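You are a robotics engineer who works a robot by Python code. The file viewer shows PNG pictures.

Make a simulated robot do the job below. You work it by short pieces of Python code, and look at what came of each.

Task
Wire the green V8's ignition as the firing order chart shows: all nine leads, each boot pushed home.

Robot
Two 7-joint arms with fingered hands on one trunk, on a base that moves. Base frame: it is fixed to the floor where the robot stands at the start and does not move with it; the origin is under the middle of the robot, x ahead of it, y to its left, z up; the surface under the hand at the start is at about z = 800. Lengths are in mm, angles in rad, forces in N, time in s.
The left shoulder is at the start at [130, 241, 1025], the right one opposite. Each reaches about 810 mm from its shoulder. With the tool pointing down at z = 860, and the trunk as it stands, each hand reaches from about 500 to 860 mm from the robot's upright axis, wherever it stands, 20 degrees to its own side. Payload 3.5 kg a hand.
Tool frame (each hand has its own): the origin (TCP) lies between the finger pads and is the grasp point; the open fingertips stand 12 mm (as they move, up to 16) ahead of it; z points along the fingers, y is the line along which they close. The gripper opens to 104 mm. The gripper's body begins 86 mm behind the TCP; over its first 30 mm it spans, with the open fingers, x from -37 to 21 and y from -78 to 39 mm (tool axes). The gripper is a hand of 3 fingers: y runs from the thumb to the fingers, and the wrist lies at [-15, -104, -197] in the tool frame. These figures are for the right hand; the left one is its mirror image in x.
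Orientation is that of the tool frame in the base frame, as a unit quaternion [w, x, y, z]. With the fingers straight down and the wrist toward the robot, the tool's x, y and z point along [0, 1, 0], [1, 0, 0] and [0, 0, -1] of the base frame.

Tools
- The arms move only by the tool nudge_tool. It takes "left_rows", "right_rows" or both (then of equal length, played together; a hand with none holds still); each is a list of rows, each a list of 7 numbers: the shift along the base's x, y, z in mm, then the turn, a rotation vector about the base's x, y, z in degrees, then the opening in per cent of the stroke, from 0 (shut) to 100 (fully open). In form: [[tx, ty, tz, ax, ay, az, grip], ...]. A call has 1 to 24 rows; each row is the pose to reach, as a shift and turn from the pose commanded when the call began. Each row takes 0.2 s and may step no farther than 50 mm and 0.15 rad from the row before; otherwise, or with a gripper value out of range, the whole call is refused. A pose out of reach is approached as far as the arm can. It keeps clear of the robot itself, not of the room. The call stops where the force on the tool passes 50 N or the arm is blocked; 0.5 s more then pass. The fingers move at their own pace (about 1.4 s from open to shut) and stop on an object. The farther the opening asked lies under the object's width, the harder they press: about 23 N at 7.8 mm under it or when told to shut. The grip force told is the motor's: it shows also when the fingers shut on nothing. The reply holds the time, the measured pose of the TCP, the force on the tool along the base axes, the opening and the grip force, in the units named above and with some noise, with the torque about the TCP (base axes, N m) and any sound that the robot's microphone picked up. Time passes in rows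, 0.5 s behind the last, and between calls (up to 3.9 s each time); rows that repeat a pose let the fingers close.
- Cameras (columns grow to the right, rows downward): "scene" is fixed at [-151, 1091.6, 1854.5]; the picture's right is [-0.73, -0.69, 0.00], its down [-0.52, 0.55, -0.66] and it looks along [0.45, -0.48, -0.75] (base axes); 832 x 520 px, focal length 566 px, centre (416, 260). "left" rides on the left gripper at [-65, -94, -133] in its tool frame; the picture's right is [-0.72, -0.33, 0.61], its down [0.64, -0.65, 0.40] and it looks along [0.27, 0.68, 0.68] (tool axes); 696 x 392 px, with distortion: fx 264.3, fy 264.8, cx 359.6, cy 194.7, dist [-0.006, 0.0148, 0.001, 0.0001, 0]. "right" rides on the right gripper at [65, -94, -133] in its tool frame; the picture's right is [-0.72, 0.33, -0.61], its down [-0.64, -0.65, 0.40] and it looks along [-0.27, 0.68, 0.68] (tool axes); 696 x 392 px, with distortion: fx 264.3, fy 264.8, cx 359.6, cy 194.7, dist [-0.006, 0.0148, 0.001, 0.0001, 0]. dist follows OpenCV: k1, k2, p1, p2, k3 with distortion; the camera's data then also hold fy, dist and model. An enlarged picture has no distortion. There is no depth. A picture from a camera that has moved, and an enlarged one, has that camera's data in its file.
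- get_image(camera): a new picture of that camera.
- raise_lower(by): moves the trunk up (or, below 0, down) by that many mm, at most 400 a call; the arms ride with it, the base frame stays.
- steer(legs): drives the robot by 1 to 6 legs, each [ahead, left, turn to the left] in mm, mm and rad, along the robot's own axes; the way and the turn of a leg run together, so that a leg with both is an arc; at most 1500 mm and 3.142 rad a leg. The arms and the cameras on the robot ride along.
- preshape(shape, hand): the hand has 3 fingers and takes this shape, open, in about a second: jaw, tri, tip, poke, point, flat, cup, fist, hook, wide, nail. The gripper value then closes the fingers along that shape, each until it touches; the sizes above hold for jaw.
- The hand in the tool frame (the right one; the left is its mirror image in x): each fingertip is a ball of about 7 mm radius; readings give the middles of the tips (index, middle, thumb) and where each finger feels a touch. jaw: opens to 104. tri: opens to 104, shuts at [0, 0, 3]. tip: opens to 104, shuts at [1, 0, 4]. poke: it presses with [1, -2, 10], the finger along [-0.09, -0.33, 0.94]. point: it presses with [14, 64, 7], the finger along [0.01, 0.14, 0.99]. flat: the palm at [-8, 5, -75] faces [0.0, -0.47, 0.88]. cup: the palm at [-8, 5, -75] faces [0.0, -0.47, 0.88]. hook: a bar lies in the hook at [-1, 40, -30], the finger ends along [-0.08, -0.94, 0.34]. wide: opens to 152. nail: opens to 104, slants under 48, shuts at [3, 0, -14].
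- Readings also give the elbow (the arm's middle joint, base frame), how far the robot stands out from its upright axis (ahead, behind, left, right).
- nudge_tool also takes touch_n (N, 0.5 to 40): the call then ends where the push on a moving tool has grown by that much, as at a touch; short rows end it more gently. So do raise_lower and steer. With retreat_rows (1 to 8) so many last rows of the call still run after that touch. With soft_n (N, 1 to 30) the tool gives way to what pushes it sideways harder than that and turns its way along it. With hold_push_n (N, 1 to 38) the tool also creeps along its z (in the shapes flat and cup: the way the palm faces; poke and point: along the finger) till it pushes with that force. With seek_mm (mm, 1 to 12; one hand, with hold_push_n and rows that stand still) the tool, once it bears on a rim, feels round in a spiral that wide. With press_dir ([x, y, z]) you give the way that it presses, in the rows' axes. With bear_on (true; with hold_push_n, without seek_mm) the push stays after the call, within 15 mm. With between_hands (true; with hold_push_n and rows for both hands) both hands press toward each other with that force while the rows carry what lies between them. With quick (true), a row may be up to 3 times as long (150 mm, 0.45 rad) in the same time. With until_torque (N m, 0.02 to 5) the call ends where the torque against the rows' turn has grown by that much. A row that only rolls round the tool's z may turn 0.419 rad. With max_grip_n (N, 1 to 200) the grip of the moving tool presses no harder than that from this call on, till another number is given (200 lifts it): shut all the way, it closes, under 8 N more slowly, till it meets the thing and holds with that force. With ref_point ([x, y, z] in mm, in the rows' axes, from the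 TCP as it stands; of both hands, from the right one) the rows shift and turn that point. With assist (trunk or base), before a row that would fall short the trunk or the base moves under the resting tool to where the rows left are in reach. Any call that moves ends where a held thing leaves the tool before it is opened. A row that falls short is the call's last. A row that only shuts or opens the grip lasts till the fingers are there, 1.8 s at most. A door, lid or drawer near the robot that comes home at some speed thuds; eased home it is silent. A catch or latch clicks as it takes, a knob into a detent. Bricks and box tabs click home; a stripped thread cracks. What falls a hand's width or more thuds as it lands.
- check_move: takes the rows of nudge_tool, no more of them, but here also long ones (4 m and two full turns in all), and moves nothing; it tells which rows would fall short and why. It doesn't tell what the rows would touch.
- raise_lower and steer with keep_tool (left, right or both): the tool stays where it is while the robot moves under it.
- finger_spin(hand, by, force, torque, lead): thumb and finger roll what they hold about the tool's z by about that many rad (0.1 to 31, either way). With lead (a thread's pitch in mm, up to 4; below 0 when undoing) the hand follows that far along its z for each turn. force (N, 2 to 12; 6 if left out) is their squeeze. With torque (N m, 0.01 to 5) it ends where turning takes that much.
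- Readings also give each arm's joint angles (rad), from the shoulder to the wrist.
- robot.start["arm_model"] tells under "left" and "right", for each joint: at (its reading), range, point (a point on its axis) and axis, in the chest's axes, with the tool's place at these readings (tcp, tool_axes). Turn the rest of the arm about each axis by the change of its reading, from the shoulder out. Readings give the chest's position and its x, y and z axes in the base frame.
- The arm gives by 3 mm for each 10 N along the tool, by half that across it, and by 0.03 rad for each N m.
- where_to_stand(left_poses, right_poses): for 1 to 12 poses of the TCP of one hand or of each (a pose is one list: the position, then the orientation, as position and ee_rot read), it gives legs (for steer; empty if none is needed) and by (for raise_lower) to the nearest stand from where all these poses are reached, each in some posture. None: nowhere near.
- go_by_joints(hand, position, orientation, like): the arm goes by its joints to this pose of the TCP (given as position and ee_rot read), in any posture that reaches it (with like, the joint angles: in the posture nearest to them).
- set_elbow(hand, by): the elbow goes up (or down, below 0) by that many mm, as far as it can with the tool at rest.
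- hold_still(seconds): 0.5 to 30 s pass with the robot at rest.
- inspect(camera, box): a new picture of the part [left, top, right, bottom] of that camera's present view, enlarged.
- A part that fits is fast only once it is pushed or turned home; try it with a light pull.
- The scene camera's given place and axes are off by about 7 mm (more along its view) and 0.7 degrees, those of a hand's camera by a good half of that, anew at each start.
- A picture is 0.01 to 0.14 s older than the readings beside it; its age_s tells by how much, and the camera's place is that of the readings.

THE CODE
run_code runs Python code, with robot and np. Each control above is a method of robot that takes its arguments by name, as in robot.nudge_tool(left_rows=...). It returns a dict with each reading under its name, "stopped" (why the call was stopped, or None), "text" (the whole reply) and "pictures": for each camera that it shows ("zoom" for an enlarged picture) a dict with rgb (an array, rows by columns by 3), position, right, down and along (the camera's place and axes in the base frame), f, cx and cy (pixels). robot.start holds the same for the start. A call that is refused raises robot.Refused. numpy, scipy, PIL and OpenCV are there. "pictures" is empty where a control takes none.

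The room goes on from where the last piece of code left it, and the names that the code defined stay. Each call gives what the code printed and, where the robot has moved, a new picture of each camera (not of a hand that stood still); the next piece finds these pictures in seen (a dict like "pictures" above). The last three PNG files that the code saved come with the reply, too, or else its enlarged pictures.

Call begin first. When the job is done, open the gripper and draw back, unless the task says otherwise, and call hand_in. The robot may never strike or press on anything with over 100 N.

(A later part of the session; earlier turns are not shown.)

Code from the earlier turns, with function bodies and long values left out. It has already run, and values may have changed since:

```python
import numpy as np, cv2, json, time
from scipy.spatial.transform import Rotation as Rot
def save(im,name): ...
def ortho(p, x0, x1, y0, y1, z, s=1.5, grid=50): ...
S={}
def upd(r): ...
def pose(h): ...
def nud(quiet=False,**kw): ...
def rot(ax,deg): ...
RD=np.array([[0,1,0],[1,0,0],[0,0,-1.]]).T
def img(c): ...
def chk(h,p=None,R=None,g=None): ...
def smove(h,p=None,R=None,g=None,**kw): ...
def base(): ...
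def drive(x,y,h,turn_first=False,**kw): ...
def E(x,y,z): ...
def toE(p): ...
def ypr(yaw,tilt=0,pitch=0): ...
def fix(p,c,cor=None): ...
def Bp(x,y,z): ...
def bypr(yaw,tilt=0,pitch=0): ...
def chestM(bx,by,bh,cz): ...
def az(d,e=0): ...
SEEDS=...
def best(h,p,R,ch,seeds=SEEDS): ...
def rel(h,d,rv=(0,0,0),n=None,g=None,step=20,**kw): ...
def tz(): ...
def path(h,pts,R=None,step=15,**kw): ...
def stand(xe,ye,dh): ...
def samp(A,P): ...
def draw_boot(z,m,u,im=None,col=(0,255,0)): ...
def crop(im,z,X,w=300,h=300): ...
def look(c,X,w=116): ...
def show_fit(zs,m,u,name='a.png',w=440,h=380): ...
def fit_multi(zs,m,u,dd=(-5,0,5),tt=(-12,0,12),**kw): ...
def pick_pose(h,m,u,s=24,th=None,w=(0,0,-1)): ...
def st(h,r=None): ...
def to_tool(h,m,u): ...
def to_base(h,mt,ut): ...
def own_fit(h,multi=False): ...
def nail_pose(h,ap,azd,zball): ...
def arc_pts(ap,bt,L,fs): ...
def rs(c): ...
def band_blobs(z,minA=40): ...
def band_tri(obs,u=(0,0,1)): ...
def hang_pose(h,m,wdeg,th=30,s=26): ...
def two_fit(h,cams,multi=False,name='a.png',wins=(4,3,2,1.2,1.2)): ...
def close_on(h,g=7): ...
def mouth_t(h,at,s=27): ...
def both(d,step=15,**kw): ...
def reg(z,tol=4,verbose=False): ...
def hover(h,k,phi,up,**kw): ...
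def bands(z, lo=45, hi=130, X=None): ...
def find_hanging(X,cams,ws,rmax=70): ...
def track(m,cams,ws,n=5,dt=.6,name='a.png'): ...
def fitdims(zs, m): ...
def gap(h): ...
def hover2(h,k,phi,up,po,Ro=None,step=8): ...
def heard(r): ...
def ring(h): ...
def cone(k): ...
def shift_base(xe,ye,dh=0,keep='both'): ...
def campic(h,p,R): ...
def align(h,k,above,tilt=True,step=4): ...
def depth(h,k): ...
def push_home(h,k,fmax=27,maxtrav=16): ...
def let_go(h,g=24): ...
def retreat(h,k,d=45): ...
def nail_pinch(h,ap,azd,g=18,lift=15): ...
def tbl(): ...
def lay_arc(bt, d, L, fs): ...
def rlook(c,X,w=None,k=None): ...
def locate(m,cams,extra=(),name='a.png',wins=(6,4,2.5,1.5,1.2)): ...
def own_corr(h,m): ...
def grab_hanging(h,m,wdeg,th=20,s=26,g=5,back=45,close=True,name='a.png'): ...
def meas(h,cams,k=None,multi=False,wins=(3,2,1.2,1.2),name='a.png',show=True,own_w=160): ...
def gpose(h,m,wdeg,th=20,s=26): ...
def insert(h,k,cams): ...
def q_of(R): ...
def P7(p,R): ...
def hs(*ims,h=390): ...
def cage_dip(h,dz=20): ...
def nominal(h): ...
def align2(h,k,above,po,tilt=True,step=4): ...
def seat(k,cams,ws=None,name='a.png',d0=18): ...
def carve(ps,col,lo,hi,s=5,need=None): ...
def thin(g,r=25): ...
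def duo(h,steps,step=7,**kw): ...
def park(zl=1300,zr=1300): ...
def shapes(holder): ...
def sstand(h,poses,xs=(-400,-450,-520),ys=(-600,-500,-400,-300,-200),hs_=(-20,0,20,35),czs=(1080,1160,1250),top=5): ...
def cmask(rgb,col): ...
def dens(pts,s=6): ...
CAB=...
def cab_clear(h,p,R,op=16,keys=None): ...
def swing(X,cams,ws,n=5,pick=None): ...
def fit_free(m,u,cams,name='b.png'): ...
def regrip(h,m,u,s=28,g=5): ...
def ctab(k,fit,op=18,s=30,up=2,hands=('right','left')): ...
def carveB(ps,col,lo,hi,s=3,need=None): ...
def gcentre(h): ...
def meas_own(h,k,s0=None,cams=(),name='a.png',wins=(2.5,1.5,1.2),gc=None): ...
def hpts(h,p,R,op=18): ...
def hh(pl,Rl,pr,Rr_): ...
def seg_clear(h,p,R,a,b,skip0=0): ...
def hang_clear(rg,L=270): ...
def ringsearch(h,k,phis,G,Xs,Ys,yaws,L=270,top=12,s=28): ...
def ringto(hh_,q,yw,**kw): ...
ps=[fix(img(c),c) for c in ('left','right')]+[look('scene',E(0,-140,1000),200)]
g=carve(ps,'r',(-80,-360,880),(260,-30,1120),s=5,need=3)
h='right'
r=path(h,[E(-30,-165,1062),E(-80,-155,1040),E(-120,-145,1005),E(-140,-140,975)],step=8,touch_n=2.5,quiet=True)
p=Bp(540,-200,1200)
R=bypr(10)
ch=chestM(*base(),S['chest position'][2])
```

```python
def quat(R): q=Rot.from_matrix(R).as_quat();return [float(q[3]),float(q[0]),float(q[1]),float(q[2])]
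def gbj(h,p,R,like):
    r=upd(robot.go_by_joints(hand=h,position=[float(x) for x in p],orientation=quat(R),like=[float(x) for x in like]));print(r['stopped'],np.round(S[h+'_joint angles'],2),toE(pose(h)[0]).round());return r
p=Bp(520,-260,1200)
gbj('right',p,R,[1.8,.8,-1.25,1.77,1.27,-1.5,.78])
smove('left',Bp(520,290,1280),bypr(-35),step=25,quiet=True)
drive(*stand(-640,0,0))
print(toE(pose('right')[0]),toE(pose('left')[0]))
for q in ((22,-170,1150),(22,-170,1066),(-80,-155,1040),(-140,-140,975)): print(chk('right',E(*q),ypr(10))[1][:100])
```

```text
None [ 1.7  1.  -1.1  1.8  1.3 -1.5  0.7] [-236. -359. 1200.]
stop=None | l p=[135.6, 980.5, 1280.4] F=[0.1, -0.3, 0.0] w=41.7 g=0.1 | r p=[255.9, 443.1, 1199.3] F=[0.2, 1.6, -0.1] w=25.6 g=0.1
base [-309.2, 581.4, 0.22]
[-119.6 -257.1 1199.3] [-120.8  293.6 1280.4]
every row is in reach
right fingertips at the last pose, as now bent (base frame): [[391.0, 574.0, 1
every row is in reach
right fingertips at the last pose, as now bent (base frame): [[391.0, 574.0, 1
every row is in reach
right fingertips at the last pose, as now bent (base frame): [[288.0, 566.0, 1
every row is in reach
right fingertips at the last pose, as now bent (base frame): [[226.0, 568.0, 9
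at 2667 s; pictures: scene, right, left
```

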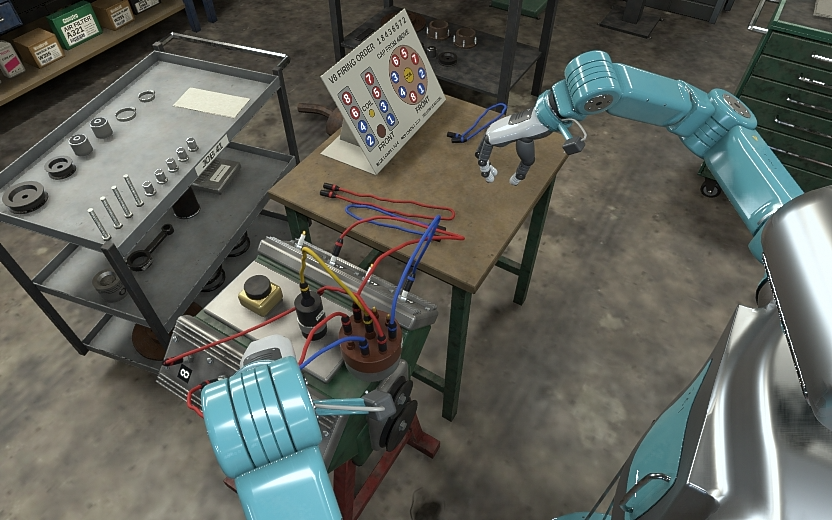

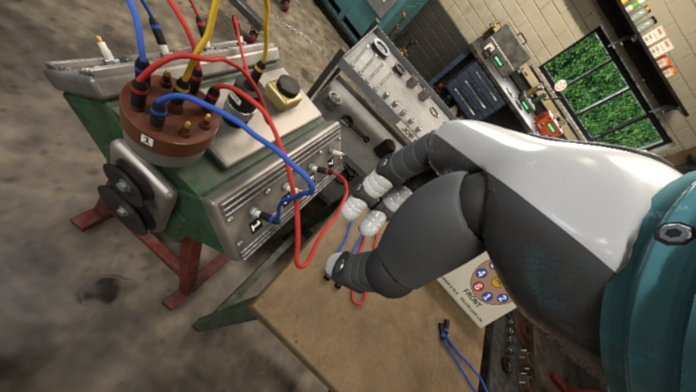

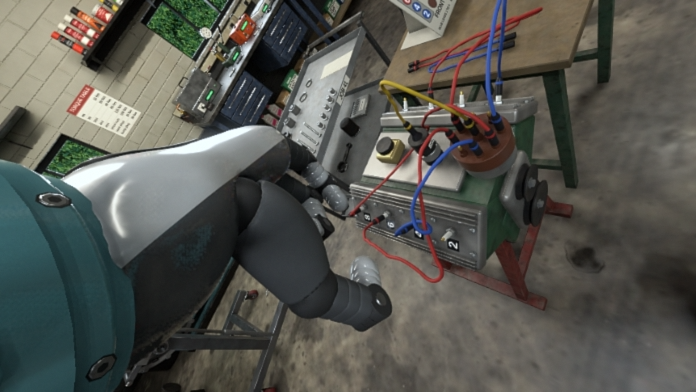

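```python
def must(r):
    if r is None: raise SystemError('not moved')
    if r['stopped']: raise SystemError('stopped: '+r['stopped'][:80])
    return r
def trace(col,lo,hi,X,ws,cams=('scene','right','left'),r=25,key=1):
    ps=[look(c,E(*X),w) for c,w in zip(cams,ws)];g=carve(ps,col,lo,hi,s=4,need=len(cams))
    o=sorted(thin(g,r),key=lambda t:-t[0][key]);print([c.round().astype(int).tolist()+[int(n)] for c,n in o if n>4]);return ps
ps=trace('b',(-150,-330,860),(120,-10,1220),(0,-140,1000),(200,380,260))
ps=trace('r',(-100,-360,900),(260,-30,1120),(60,-170,980),(240,450,300),r=30)
```

```text
[[-41, -17, 986, 44], [-39, -23, 1015, 52], [-34, -43, 1039, 86], [-27, -45, 1029, 7], [-32, -70, 1059, 85], [-24, -71, 1045, 38], [-53, -72, 1079, 38], [-39, -92, 1077, 74], [-18, -96, 1051, 13], [-47, -104, 1092, 49], [-24, -106, 1067, 118], [-14, -127, 1059, 26], [-30, -128, 1084, 66], [-47, -131, 1104, 66], [-19, -146, 1073, 71], [-35, -154, 1097, 83], [-8, -171, 1064, 13], [-21, -172, 1084, 105], [-11, -183, 1071, 17], [46, -202, 918, 23], [39, -203, 943, 10], [56, -204, 885, 28], [14, -206, 977, 89], [22, -206, 953, 64], [63, -208, 864, 11], [29, -208, 927, 57], [5, -209, 1005, 83], [-10, -210, 1061, 101], [31, -211, 970, 7], [-3, -214, 1034, 103], [6, -215, 1048, 9], [36, -215, 894, 63], [22, -216, 995, 14], [16, -217, 1020, 23], [40, -217, 867, 50], [41, -327, 960, 28]]
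[[127, -35, 970, 31], [146, -37, 946, 23], [94, -37, 987, 6], [13, -38, 1081, 13], [42, -44, 1025, 74], [6, -48, 1107, 5], [162, -53, 910, 25], [35, -63, 1042, 116], [-2, -74, 1111, 78], [13, -75, 1093, 47], [48, -84, 1029, 52], [28, -91, 1057, 68], [41, -103, 1038, 123], [1, -106, 1091, 79], [62, -108, 1005, 15], [17, -110, 1069, 77], [55, -117, 1017, 78], [75, -125, 983, 28], [66, -127, 999, 23], [30, -129, 1043, 139], [84, -137, 967, 6], [7, -141, 1064, 113], [43, -141, 1022, 43], [21, -164, 1033, 73], [8, -184, 1033, 65], [24, -188, 1012, 40], [-2, -215, 1016, 58], [14, -222, 998, 9], [8, -238, 984, 13], [217, -239, 906, 19], [152, -241, 968, 21], [-10, -242, 997, 124], [194, -253, 928, 74], [168, -254, 949, 70], [-25, -262, 987, 65], [212, -262, 906, 100], [149, -271, 947, 59], [188, -271, 921, 105], [165, -275, 936, 67], [-2, -275, 970, 33], [128, -280, 946, 52], [104, -283, 951, 60], [48, -286, 958, 25], [78, -287, 951, 67], [-32, -288, 968, 136], [15, -293, 954, 100], [30, -298, 933, 8], [-7, -299, 954, 72]]
at 2667 s; pictures: 3282_zoom.png, 3284_zoom.png, 3286_zoom.png
```

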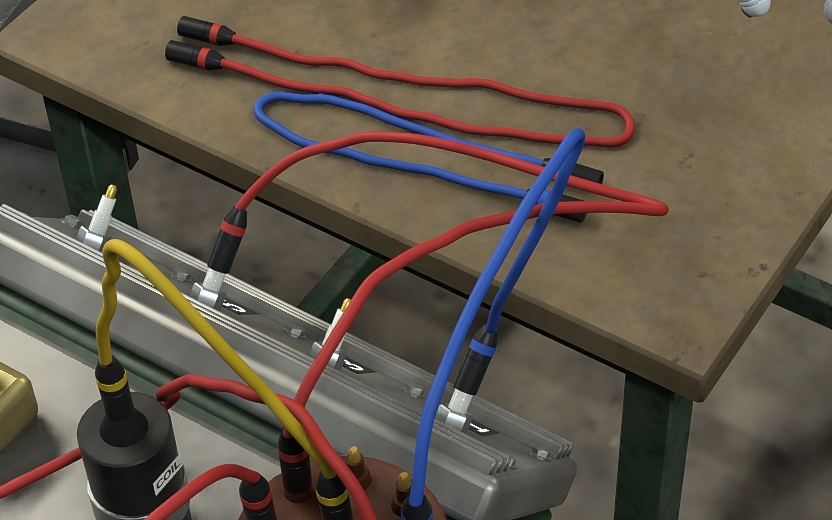

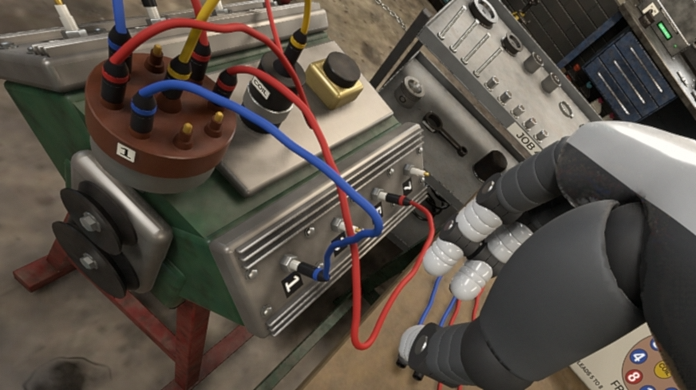

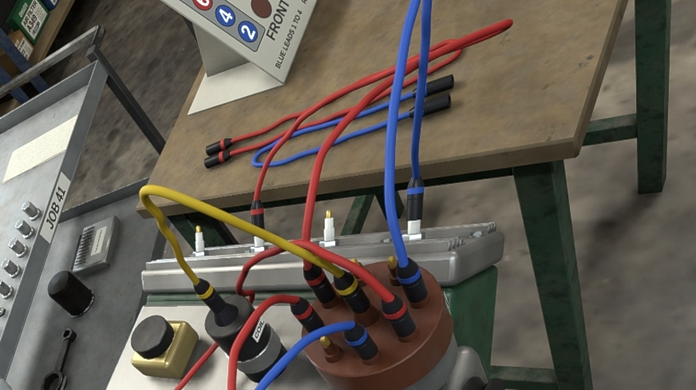

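```python
h='right'
must(smove(h,E(25,-160,1160),ypr(10),g=0,step=20,quiet=True,max_grip_n=5))
must(smove(h,E(25,-160,1064),None,step=10,touch_n=2,quiet=True))
r=path(h,[E(-30,-160,1058),E(-80,-150,1036),E(-120,-140,1003),E(-140,-135,970)],step=8,touch_n=2.5,quiet=True)
print(r and r['stopped'],toE(pose(h)[0]),S['right_contact_force'])
save(hs(look('scene',E(-50,-110,1000),160)['rgb'],look('right',E(-50,-110,1000),400)['rgb']),'a.png')
```

```text
None [-139.5 -134.3  970.6] [0.3, 0.4, 0.4]
at 2684 s; pictures: scene, right, a.png
```

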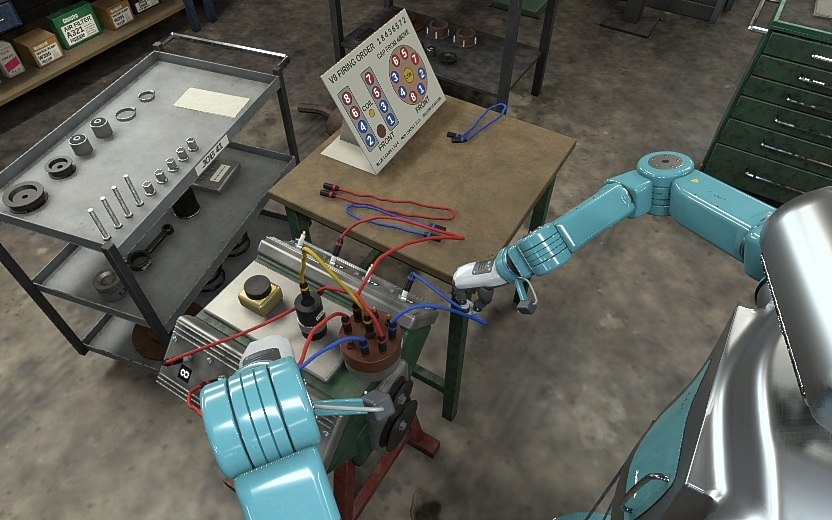

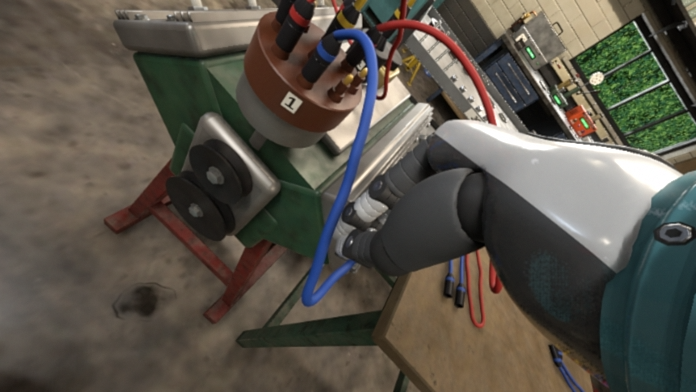

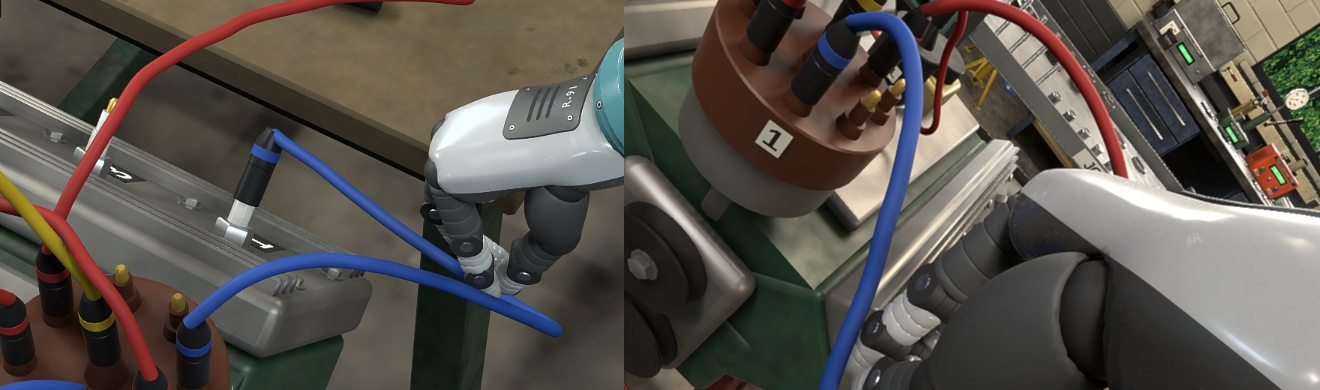

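```python
must(path(h,[E(-135,-140,1040),E(-90,-130,1110),E(-10,-112,1110)],step=15,touch_n=3,quiet=True))
must(smove(h,E(-10,-112,1026),None,step=10,touch_n=2,quiet=True))
r=path(h,[E(40,-112,1024),E(90,-105,1012)],step=7,touch_n=2.5,quiet=True)
print(r and r['stopped'],toE(pose(h)[0]),S['right_contact_force'])
must(path(h,[E(60,-112,1040),E(40,-130,1130),E(-60,-230,1200)],step=20,quiet=True))
ps=trace('b',(-220,-330,860),(120,-10,1220),(-60,-120,1000),(220,420,260))
ps2=trace('r',(-100,-360,900),(260,-30,1120),(60,-170,980),(240,450,300),r=30)
save(hs(ps[0]['rgb'],ps2[1]['rgb']),'a.png')
```

```text
NOT MOVED right hand would fall short: row 16 (row 16: the arm is stretched; short by 7.0 mm and 0.0 rad; the last pose is in reach with the trunk moved by -50.0 mm; with assist the robot looks for a place from which the rows are in reach)
None [ -10.2 -112.4 1025.6] [0.1, -0.7, 1.4]
[[-55, -11, 1062, 6], [-41, -18, 989, 68], [-39, -30, 1024, 69], [-35, -48, 1038, 63], [-26, -50, 1019, 15], [-40, -60, 1059, 91], [-54, -68, 1084, 52], [-28, -70, 1038, 84], [-34, -82, 1057, 61], [-46, -85, 1081, 58], [-16, -89, 1022, 38], [-56, -91, 1104, 56], [-24, -101, 1045, 72], [-35, -103, 1069, 129], [-64, -106, 1126, 36], [-46, -109, 1092, 112], [-56, -121, 1113, 93], [-4, -123, 1007, 22], [-14, -126, 1030, 88], [-24, -133, 1054, 130], [-35, -135, 1077, 134], [-46, -143, 1099, 106], [-5, -152, 1017, 40], [4, -163, 999, 18], [-14, -166, 1038, 96], [-35, -167, 1083, 115], [-24, -168, 1061, 114], [-2, -181, 1014, 36], [7, -188, 995, 7], [-25, -198, 1063, 142], [-11, -201, 1033, 167], [16, -212, 940, 45], [7, -212, 976, 104], [-1, -212, 999, 134], [46, -216, 861, 24], [32, -216, 901, 84], [58, -216, 864, 5], [-16, -219, 1042, 155], [42, -220, 879, 85], [25, -220, 927, 91], [-2, -223, 1017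, 122], [16, -224, 960, 98], [58, -228, 870, 23], [12, -233, 993, 64], [41, -235, 921, 6], [30, -242, 948, 10], [24, -326, 959, 12], [30, -330, 946, 6]]
[[126, -35, 973, 23], [142, -37, 953, 25], [47, -38, 1009, 26], [39, -49, 1029, 132], [156, -49, 918, 12], [2, -55, 1114, 20], [31, -66, 1048, 86], [51, -75, 1016, 88], [-7, -88, 1105, 37], [25, -91, 1061, 69], [42, -91, 1035, 147], [6, -103, 1085, 64], [62, -104, 1001, 63], [74, -110, 977, 39], [84, -111, 955, 10], [35, -117, 1039, 105], [52, -118, 1017, 30], [20, -119, 1059, 70], [28, -144, 1034, 95], [10, -147, 1054, 103], [21, -172, 1024, 66], [6, -179, 1036, 131], [13, -197, 1012, 35], [148, -225, 981, 23], [162, -230, 967, 14], [-13, -236, 1001, 75], [220, -237, 902, 23], [184, -243, 942, 56], [207, -247, 917, 79], [163, -251, 956, 73], [-5, -251, 977, 8], [-21, -255, 986, 86], [191, -263, 924, 88], [214, -264, 904, 54], [-36, -283, 968, 124], [35, -285, 962, 33], [103, -285, 947, 69], [119, -286, 941, 6], [75, -286, 953, 63], [55, -288, 952, 53], [84, -292, 942, 22], [5, -293, 956, 88], [19, -298, 943, 15], [-16, -300, 951, 76]]
at 2704 s; pictures: scene, right, a.png
```

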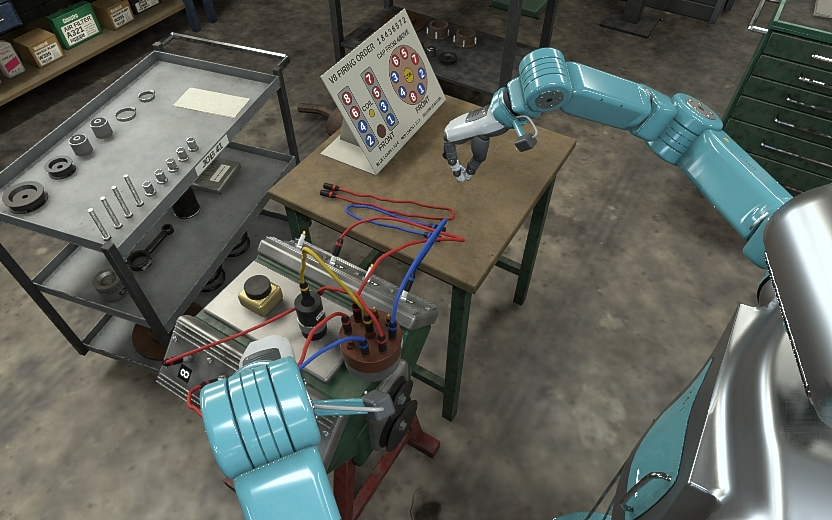

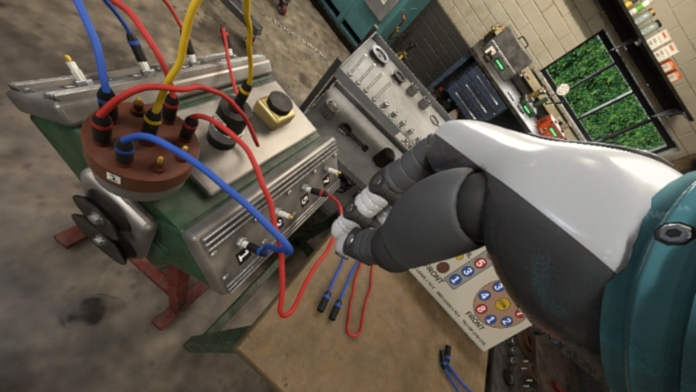

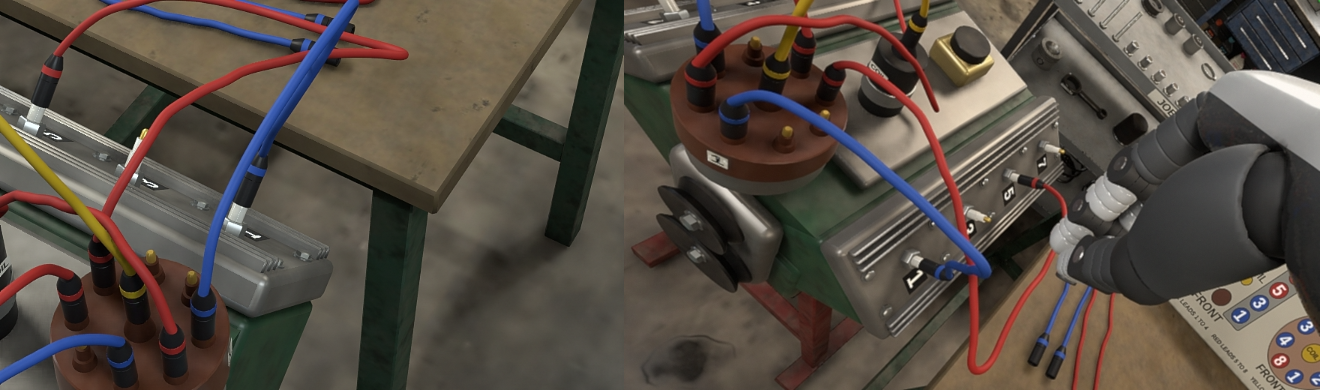

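```python
CAB['1']=dens([(-40,-16,1000),(-38,-28,1022),(-34,-45,1039),(-31,-70,1054),(-28,-110,1068),(-26,-160,1078),(-21,-200,1075),(-13,-215,1050),(2,-210,1005),(18,-208,950),(34,-215,900),(44,-232,868)])
smove('right',Bp(450,-250,1300),bypr(0),g=36,step=35,quiet=True,max_grip_n=200)
smove('left',Bp(450,270,1300),bypr(0),g=24,step=35,quiet=True)
ap=np.array([690,-230.]);print(toE([*ap,0]))
poses=[nail_pose('left',ap,82,790),nail_pose('left',[715,-40],82,1080)]
o=sstand('left',poses,xs=(-300,-200,-100,0,100,200),ys=(-1650,-1550,-1450,-1350),hs_=(30,45,60,75),czs=(1130,1190,1250),top=8)
for t in o[:8]: print(np.round(stand(*t[1:4]),2))
```

```text
[  158.6 -1008.1     0. ]
(0.79, 200, -1650, 45, 1250, [0.3, 1.2, -0.9, 1.6, 0.4, -0.7, 1.3], (183.9, 'table'))
(0.78, 200, -1650, 30, 1250, [-0.3, 0.4, 0.7, 1.7, 0.4, -1.0, 0.2], (183.9, 'table'))
(0.77, 0, -1650, 30, 1250, [0.4, 1.1, -0.8, 1.5, 0.3, -0.9, 1.4], (183.9, 'table'))
(0.77, 100, -1650, 30, 1250, [0.3, 1.4, -0.9, 1.7, 0.3, -0.7, 1.7], (183.9, 'table'))
(0.71, 100, -1550, 60, 1250, [0.6, 0.6, -1.0, 1.6, 0.2, -1.1, 1.1], (183.9, 'table'))
(0.7, 100, -1650, 45, 1250, [0.5, 0.9, -0.8, 1.5, 0.4, -0.9, 1.2], (183.9, 'table'))
(0.7, 200, -1550, 60, 1250, [0.4, 0.9, -0.9, 1.8, 0.2, -1.0, 1.2], (183.9, 'table'))
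(0.69, 200, -1550, 75, 1190, [0.8, 0.7, -1.0, 1.8, 0.4, -1.1, 0.9], (183.9, 'table'))
[ 869.3 -847.7    1. ]
[ 869.3 -847.7    0.7]
[ 674.1 -891.     0.7]
[ 771.7 -869.3    0.7]
[ 750.1 -771.7    1.3]
[ 771.7 -869.3    1. ]
[ 847.7 -750.     1.3]
[ 847.7 -750.     1.5]
at 2707 s; pictures: scene, right, left
```

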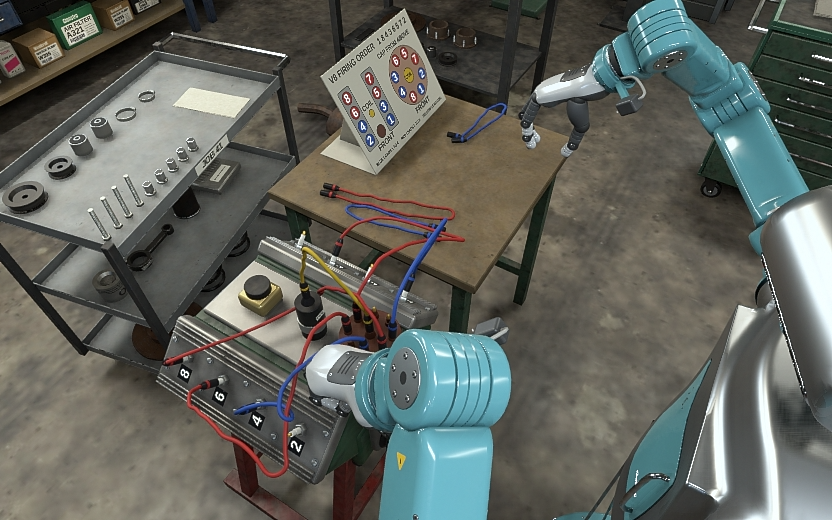

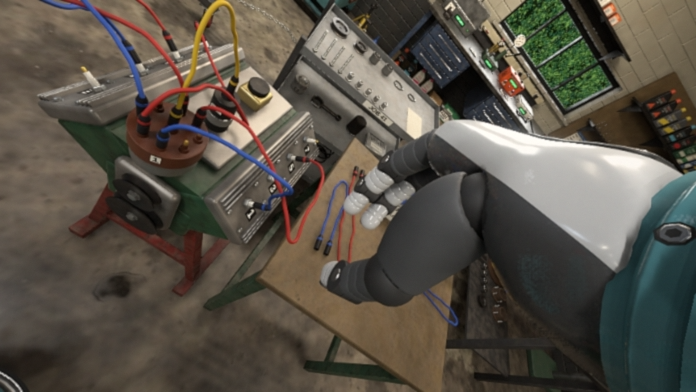

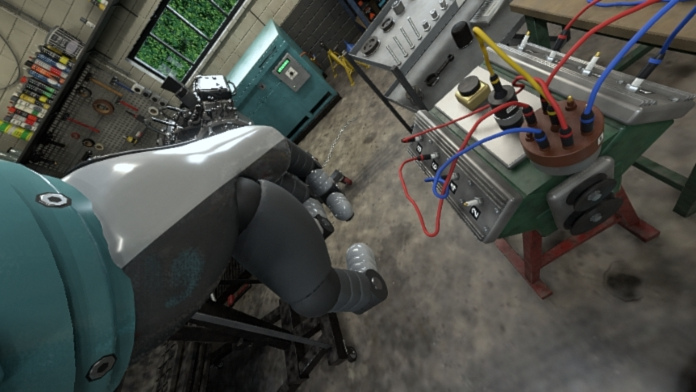

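```python
drive(*stand(-700,-1450,0))
drive(*stand(20,-1590,48))
X=np.array([690,-215,803.])
zs=[look('scene',X,70),look('left',X,130),look('right',X,130)]
save(hs(*[z['rgb'] for z in zs],h=300),'a.png')
```

```text
stop=None | l p=[336.2, -469.8, 1301.1] F=[-0.7, -0.6, -0.6] w=24.2 g=0.0 | r p=[458.7, -978.1, 1302.1] F=[0.7, -1.1, 0.3] w=37.2 g=0.0
base [-38.2, -834.9, 0.241]
stop=None | l p=[662.2, -308.7, 1301.1] F=[0.2, 0.2, 0.5] w=24.2 g=0.0 | r p=[1118.2, -559.6, 1301.9] F=[0.4, 0.6, 0.0] w=37.2 g=0.0
base [679.6, -829.7, 1.062]
at 2721 s; pictures: scene, right, left, a.png
```

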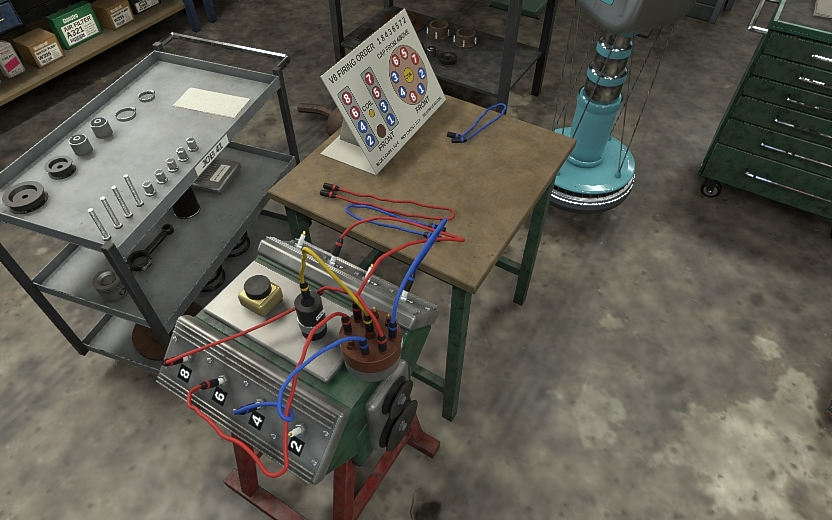

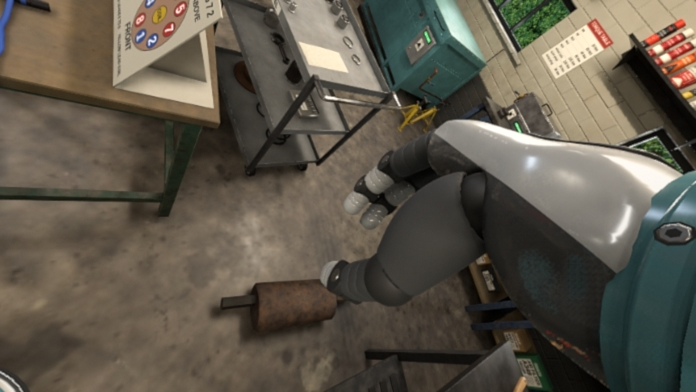

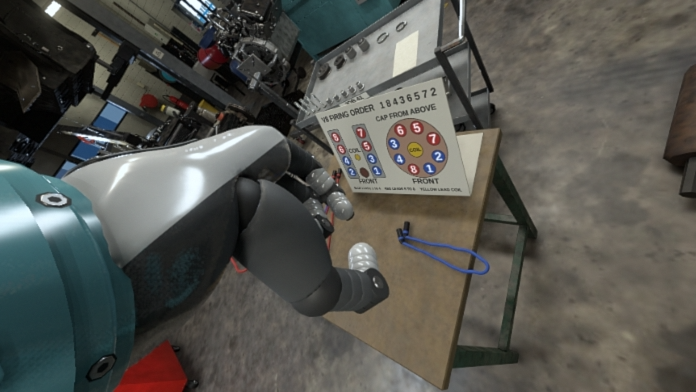

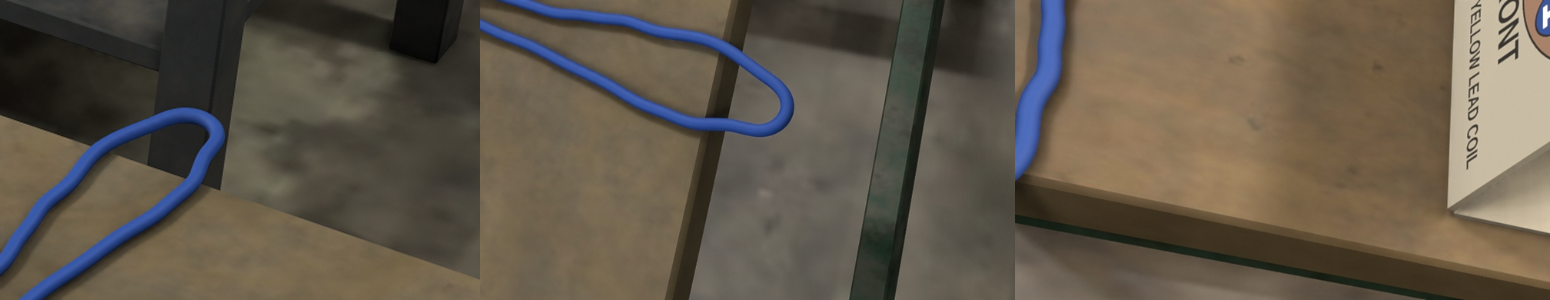

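```python
must(smove('right',np.array([900,-330,1080.]),bypr(25),step=30,quiet=True))
must(smove('left',np.array([660,-250,1000.]),rot([0,0,1],80)@RD,step=30,quiet=True))
X=np.array([685,-215,803.])
zs=[look('scene',X,70),look('left',X,170),look('right',X,130)]
g=carveB(zs,'b',(630,-270,785),(750,-130,825),s=2,need=3)
print([c.round().astype(int).tolist()+[int(n)] for c,n in sorted(thin(g,12),key=lambda t:t[0][1])])
save(ortho(zs[1],620,760,-270,-130,800,s=4,grid=20),'b.png')
save(hs(*[z['rgb'] for z in zs],h=300),'a.png')
```

```text
[[718, -224, 802, 43], [719, -222, 794, 9], [727, -221, 802, 45], [709, -219, 797, 106], [712, -216, 787, 36], [704, -214, 806, 72], [732, -212, 803, 68], [703, -207, 791, 3], [701, -206, 801, 95], [700, -203, 815, 111], [734, -201, 802, 60], [698, -194, 794, 31], [696, -193, 807, 195], [736, -191, 803, 57], [695, -191, 820, 22], [738, -181, 803, 61], [691, -179, 805, 171], [689, -174, 814, 3], [689, -158, 804, 140], [688, -141, 803, 65], [689, -132, 803, 29]]
at 2726 s; pictures: scene, right, left, b.png, a.png
```

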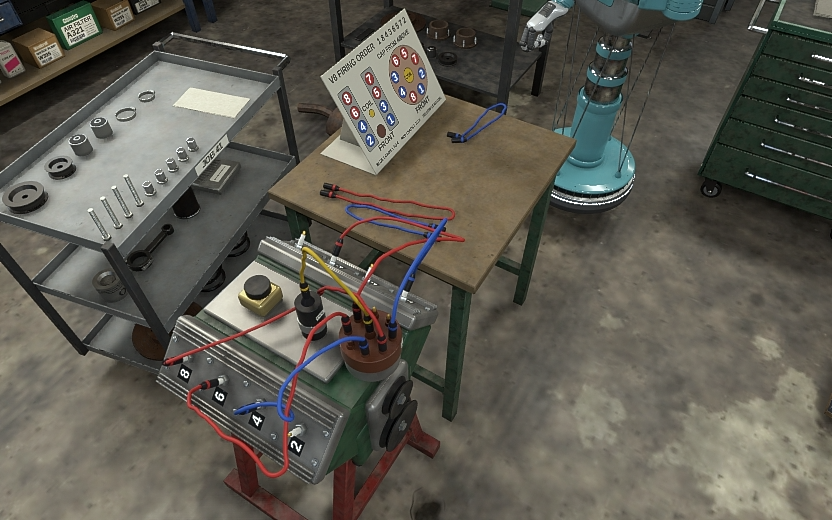

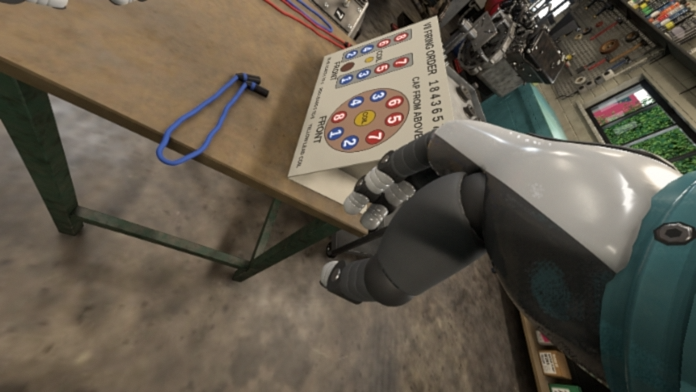

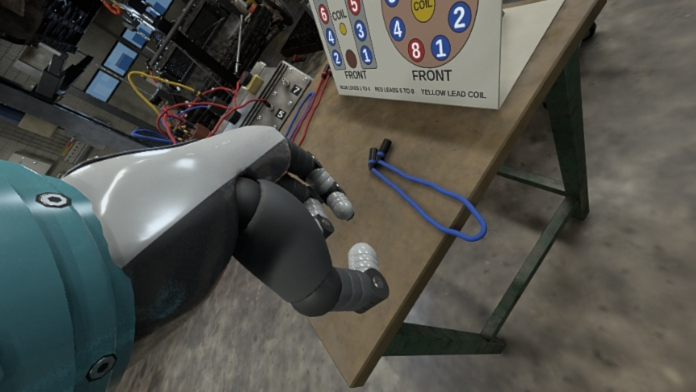

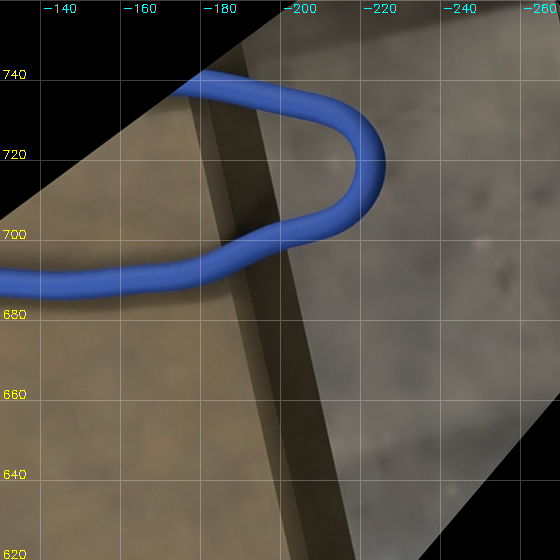

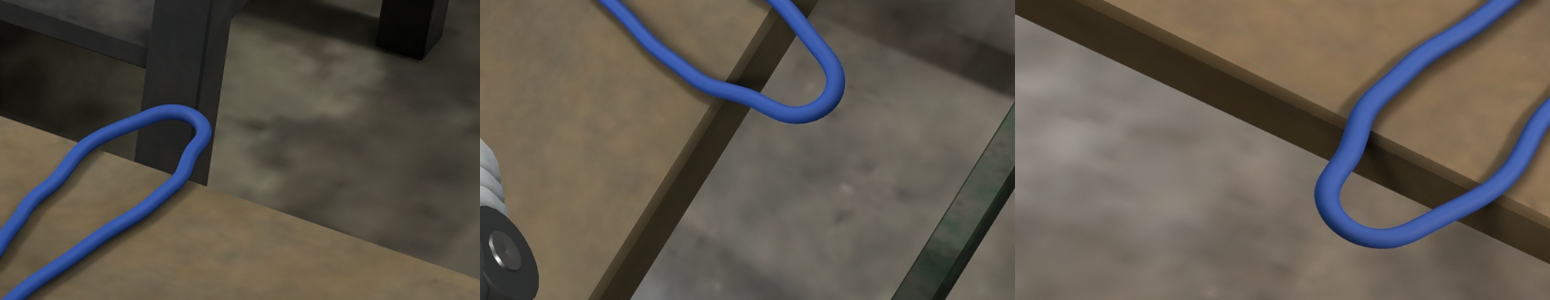

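```python
h='left';azd=93
def cpose(h,c,azd,roll=0,pitch=0):
    sg=1 if h=='left' else -1
    R=rot(az(azd-90),pitch)@rot(az(azd),sg*roll)@rot([0,0,1],azd)@RD
    return np.array(c,float)-R@[-2.5*sg,-.5,-14.5],R
p,R=cpose(h,[719,-223,799],azd,8,12);print((R@[0,1,0]).round(2).tolist())
must(smove(h,p+[0,0,45],R,g=22,step=20,quiet=True))
r=smove(h,p,R,step=5,touch_n=2,quiet=True);st(h,r)
a_=look(h,X,190)['rgb']
r=nud(quiet=True,**{h+'_rows':[[0,0,0,0,0,0,g_] for g_ in (16,10,5,0,0,0)]},max_grip_n=6);print(S['left_grip_width']);st(h,r)
r=rel(h,az(azd)*-32+[0,0,2],step=5,touch_n=3,quiet=True);print(S['left_grip_width'])
X=np.array([720,-245,803.])
save(hs(a_,look(h,X,190)['rgb'],look('right',X,120)['rgb'],h=300),'a.png')
```

```text
[-0.05, 0.98, 0.21]
 tips [[-2.1, 18.8, -13.0], [8.8, -4.2, -48.1], [-3.0, -19.0, -15.7]] touch None
2.0
 tips [[-3.5, 7.2, -12.8], [9.0, -4.4, -54.0], [-3.4, -11.2, -15.0]] touch None
2.0
at 2736 s; pictures: scene, left, a.png
```

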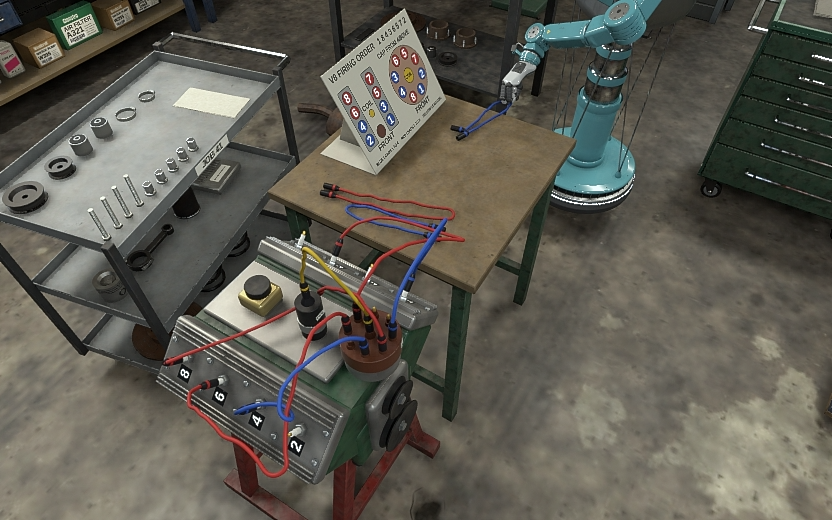

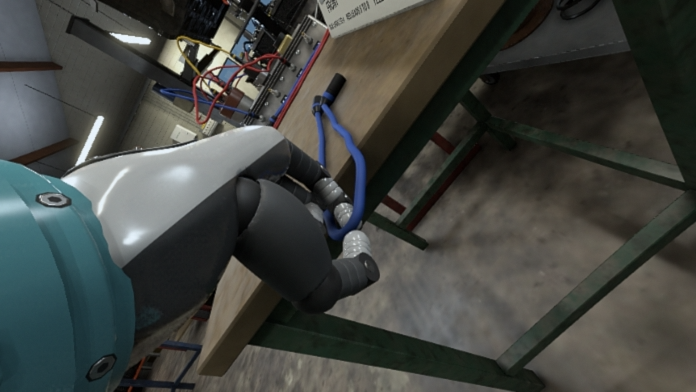

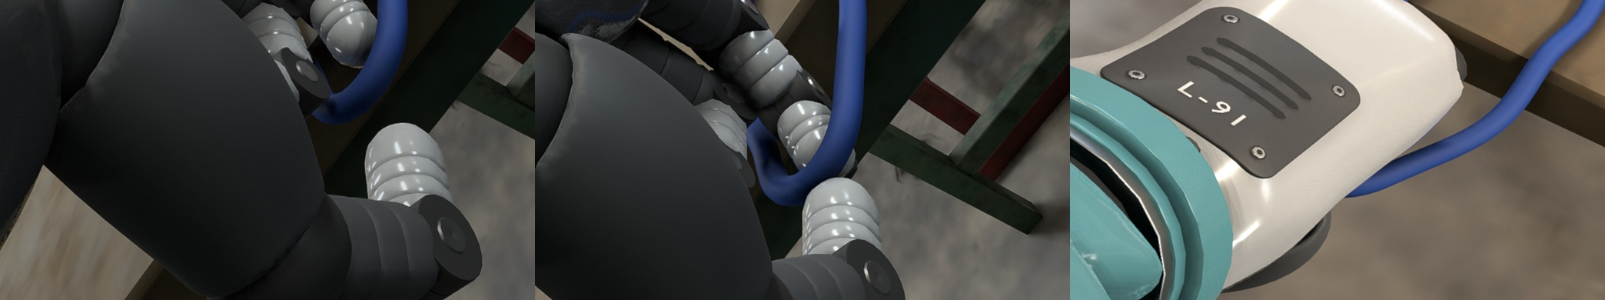

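```python
nud(quiet=True,**{h+'_rows':[[0,0,0,0,0,0,g_] for g_ in (8,16,26,26,26)]},max_grip_n=8)
p,R=cpose(h,[721,-252,789],azd,14,4)
r=smove(h,p,R,step=3,astep=3,touch_n=3,quiet=True);st(h,r);upd(robot.hold_still(seconds=.5))
X=pose(h)[0]+[0,0,22];a_=look(h,X,190)['rgb']
r=nud(quiet=True,**{h+'_rows':[[0,0,0,0,0,0,g_] for g_ in (22,16,10,5,0,0,0)]},max_grip_n=8);print(S['left_grip_width']);st(h,r)
r=rel(h,[0,0,35],step=6,quiet=True);print(S['left_grip_width']);X=pose(h)[0]+[0,0,22]
save(hs(a_,look(h,X,190)['rgb'],look('scene',X,60)['rgb'],h=300),'a.png')
```

```text
tips [[-1.9, 20.2, -12.9], [8.7, -4.4, -46.7], [-2.3, -20.9, -14.4]] touch None
0.1
 tips [[-4.3, 3.6, -13.4], [8.7, -4.4, -46.7], [-2.3, -4.9, -13.9]] touch None
0.1
at 2746 s; pictures: scene, left, a.png
```

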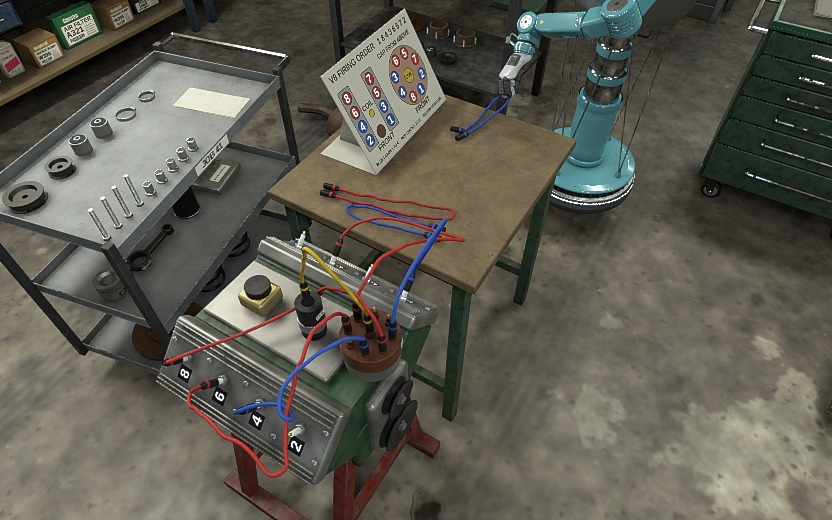

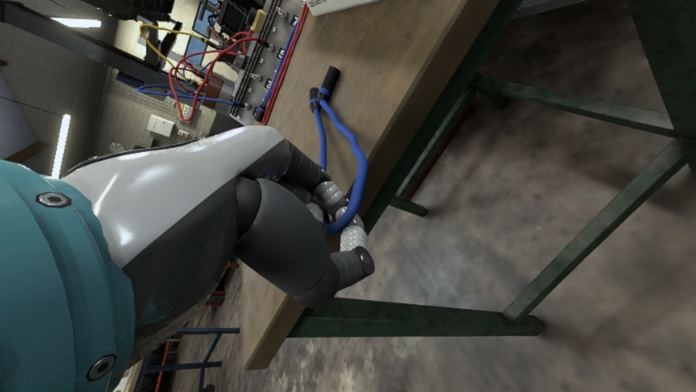

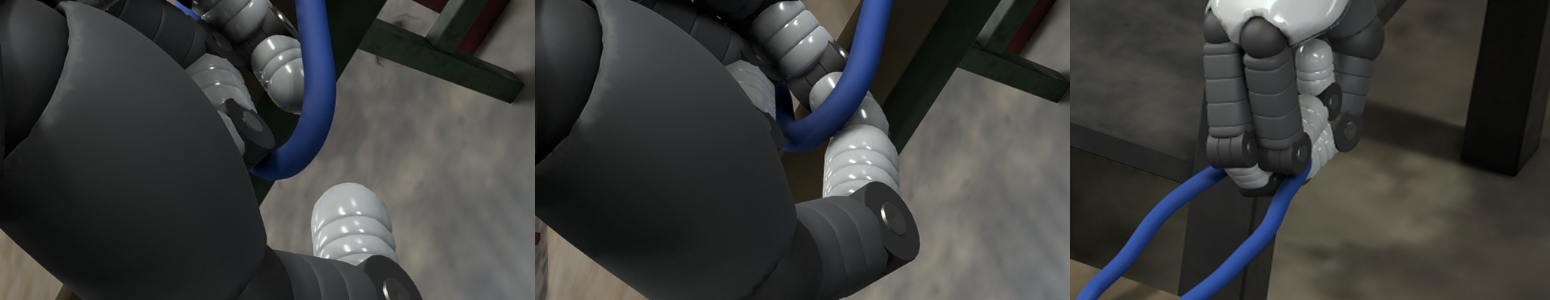

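```python
R0=rot([0,0,1],80)@RD
must(path(h,[[718,-235,880],[712,-190,950],[705,-135,1010],[700,-110,1060],[695,-120,1120]],R=R0,step=14,quiet=True))
save(hs(look('scene',[700,-110,980],130)['rgb'],look('right',[700,-110,950],300)['rgb']),'a.png')
must(smove('right',Bp(450,-250,1300),bypr(0),step=35,quiet=True))
must(smove(h,Bp(520,240,1220),bypr(0),step=12,quiet=True))
must(smove(h,Bp(470,200,1370),bypr(0),step=12,quiet=True))
print(S['left_grip_width'])
```

```text
0.1
at 2763 s; pictures: scene, right, left, a.png
```

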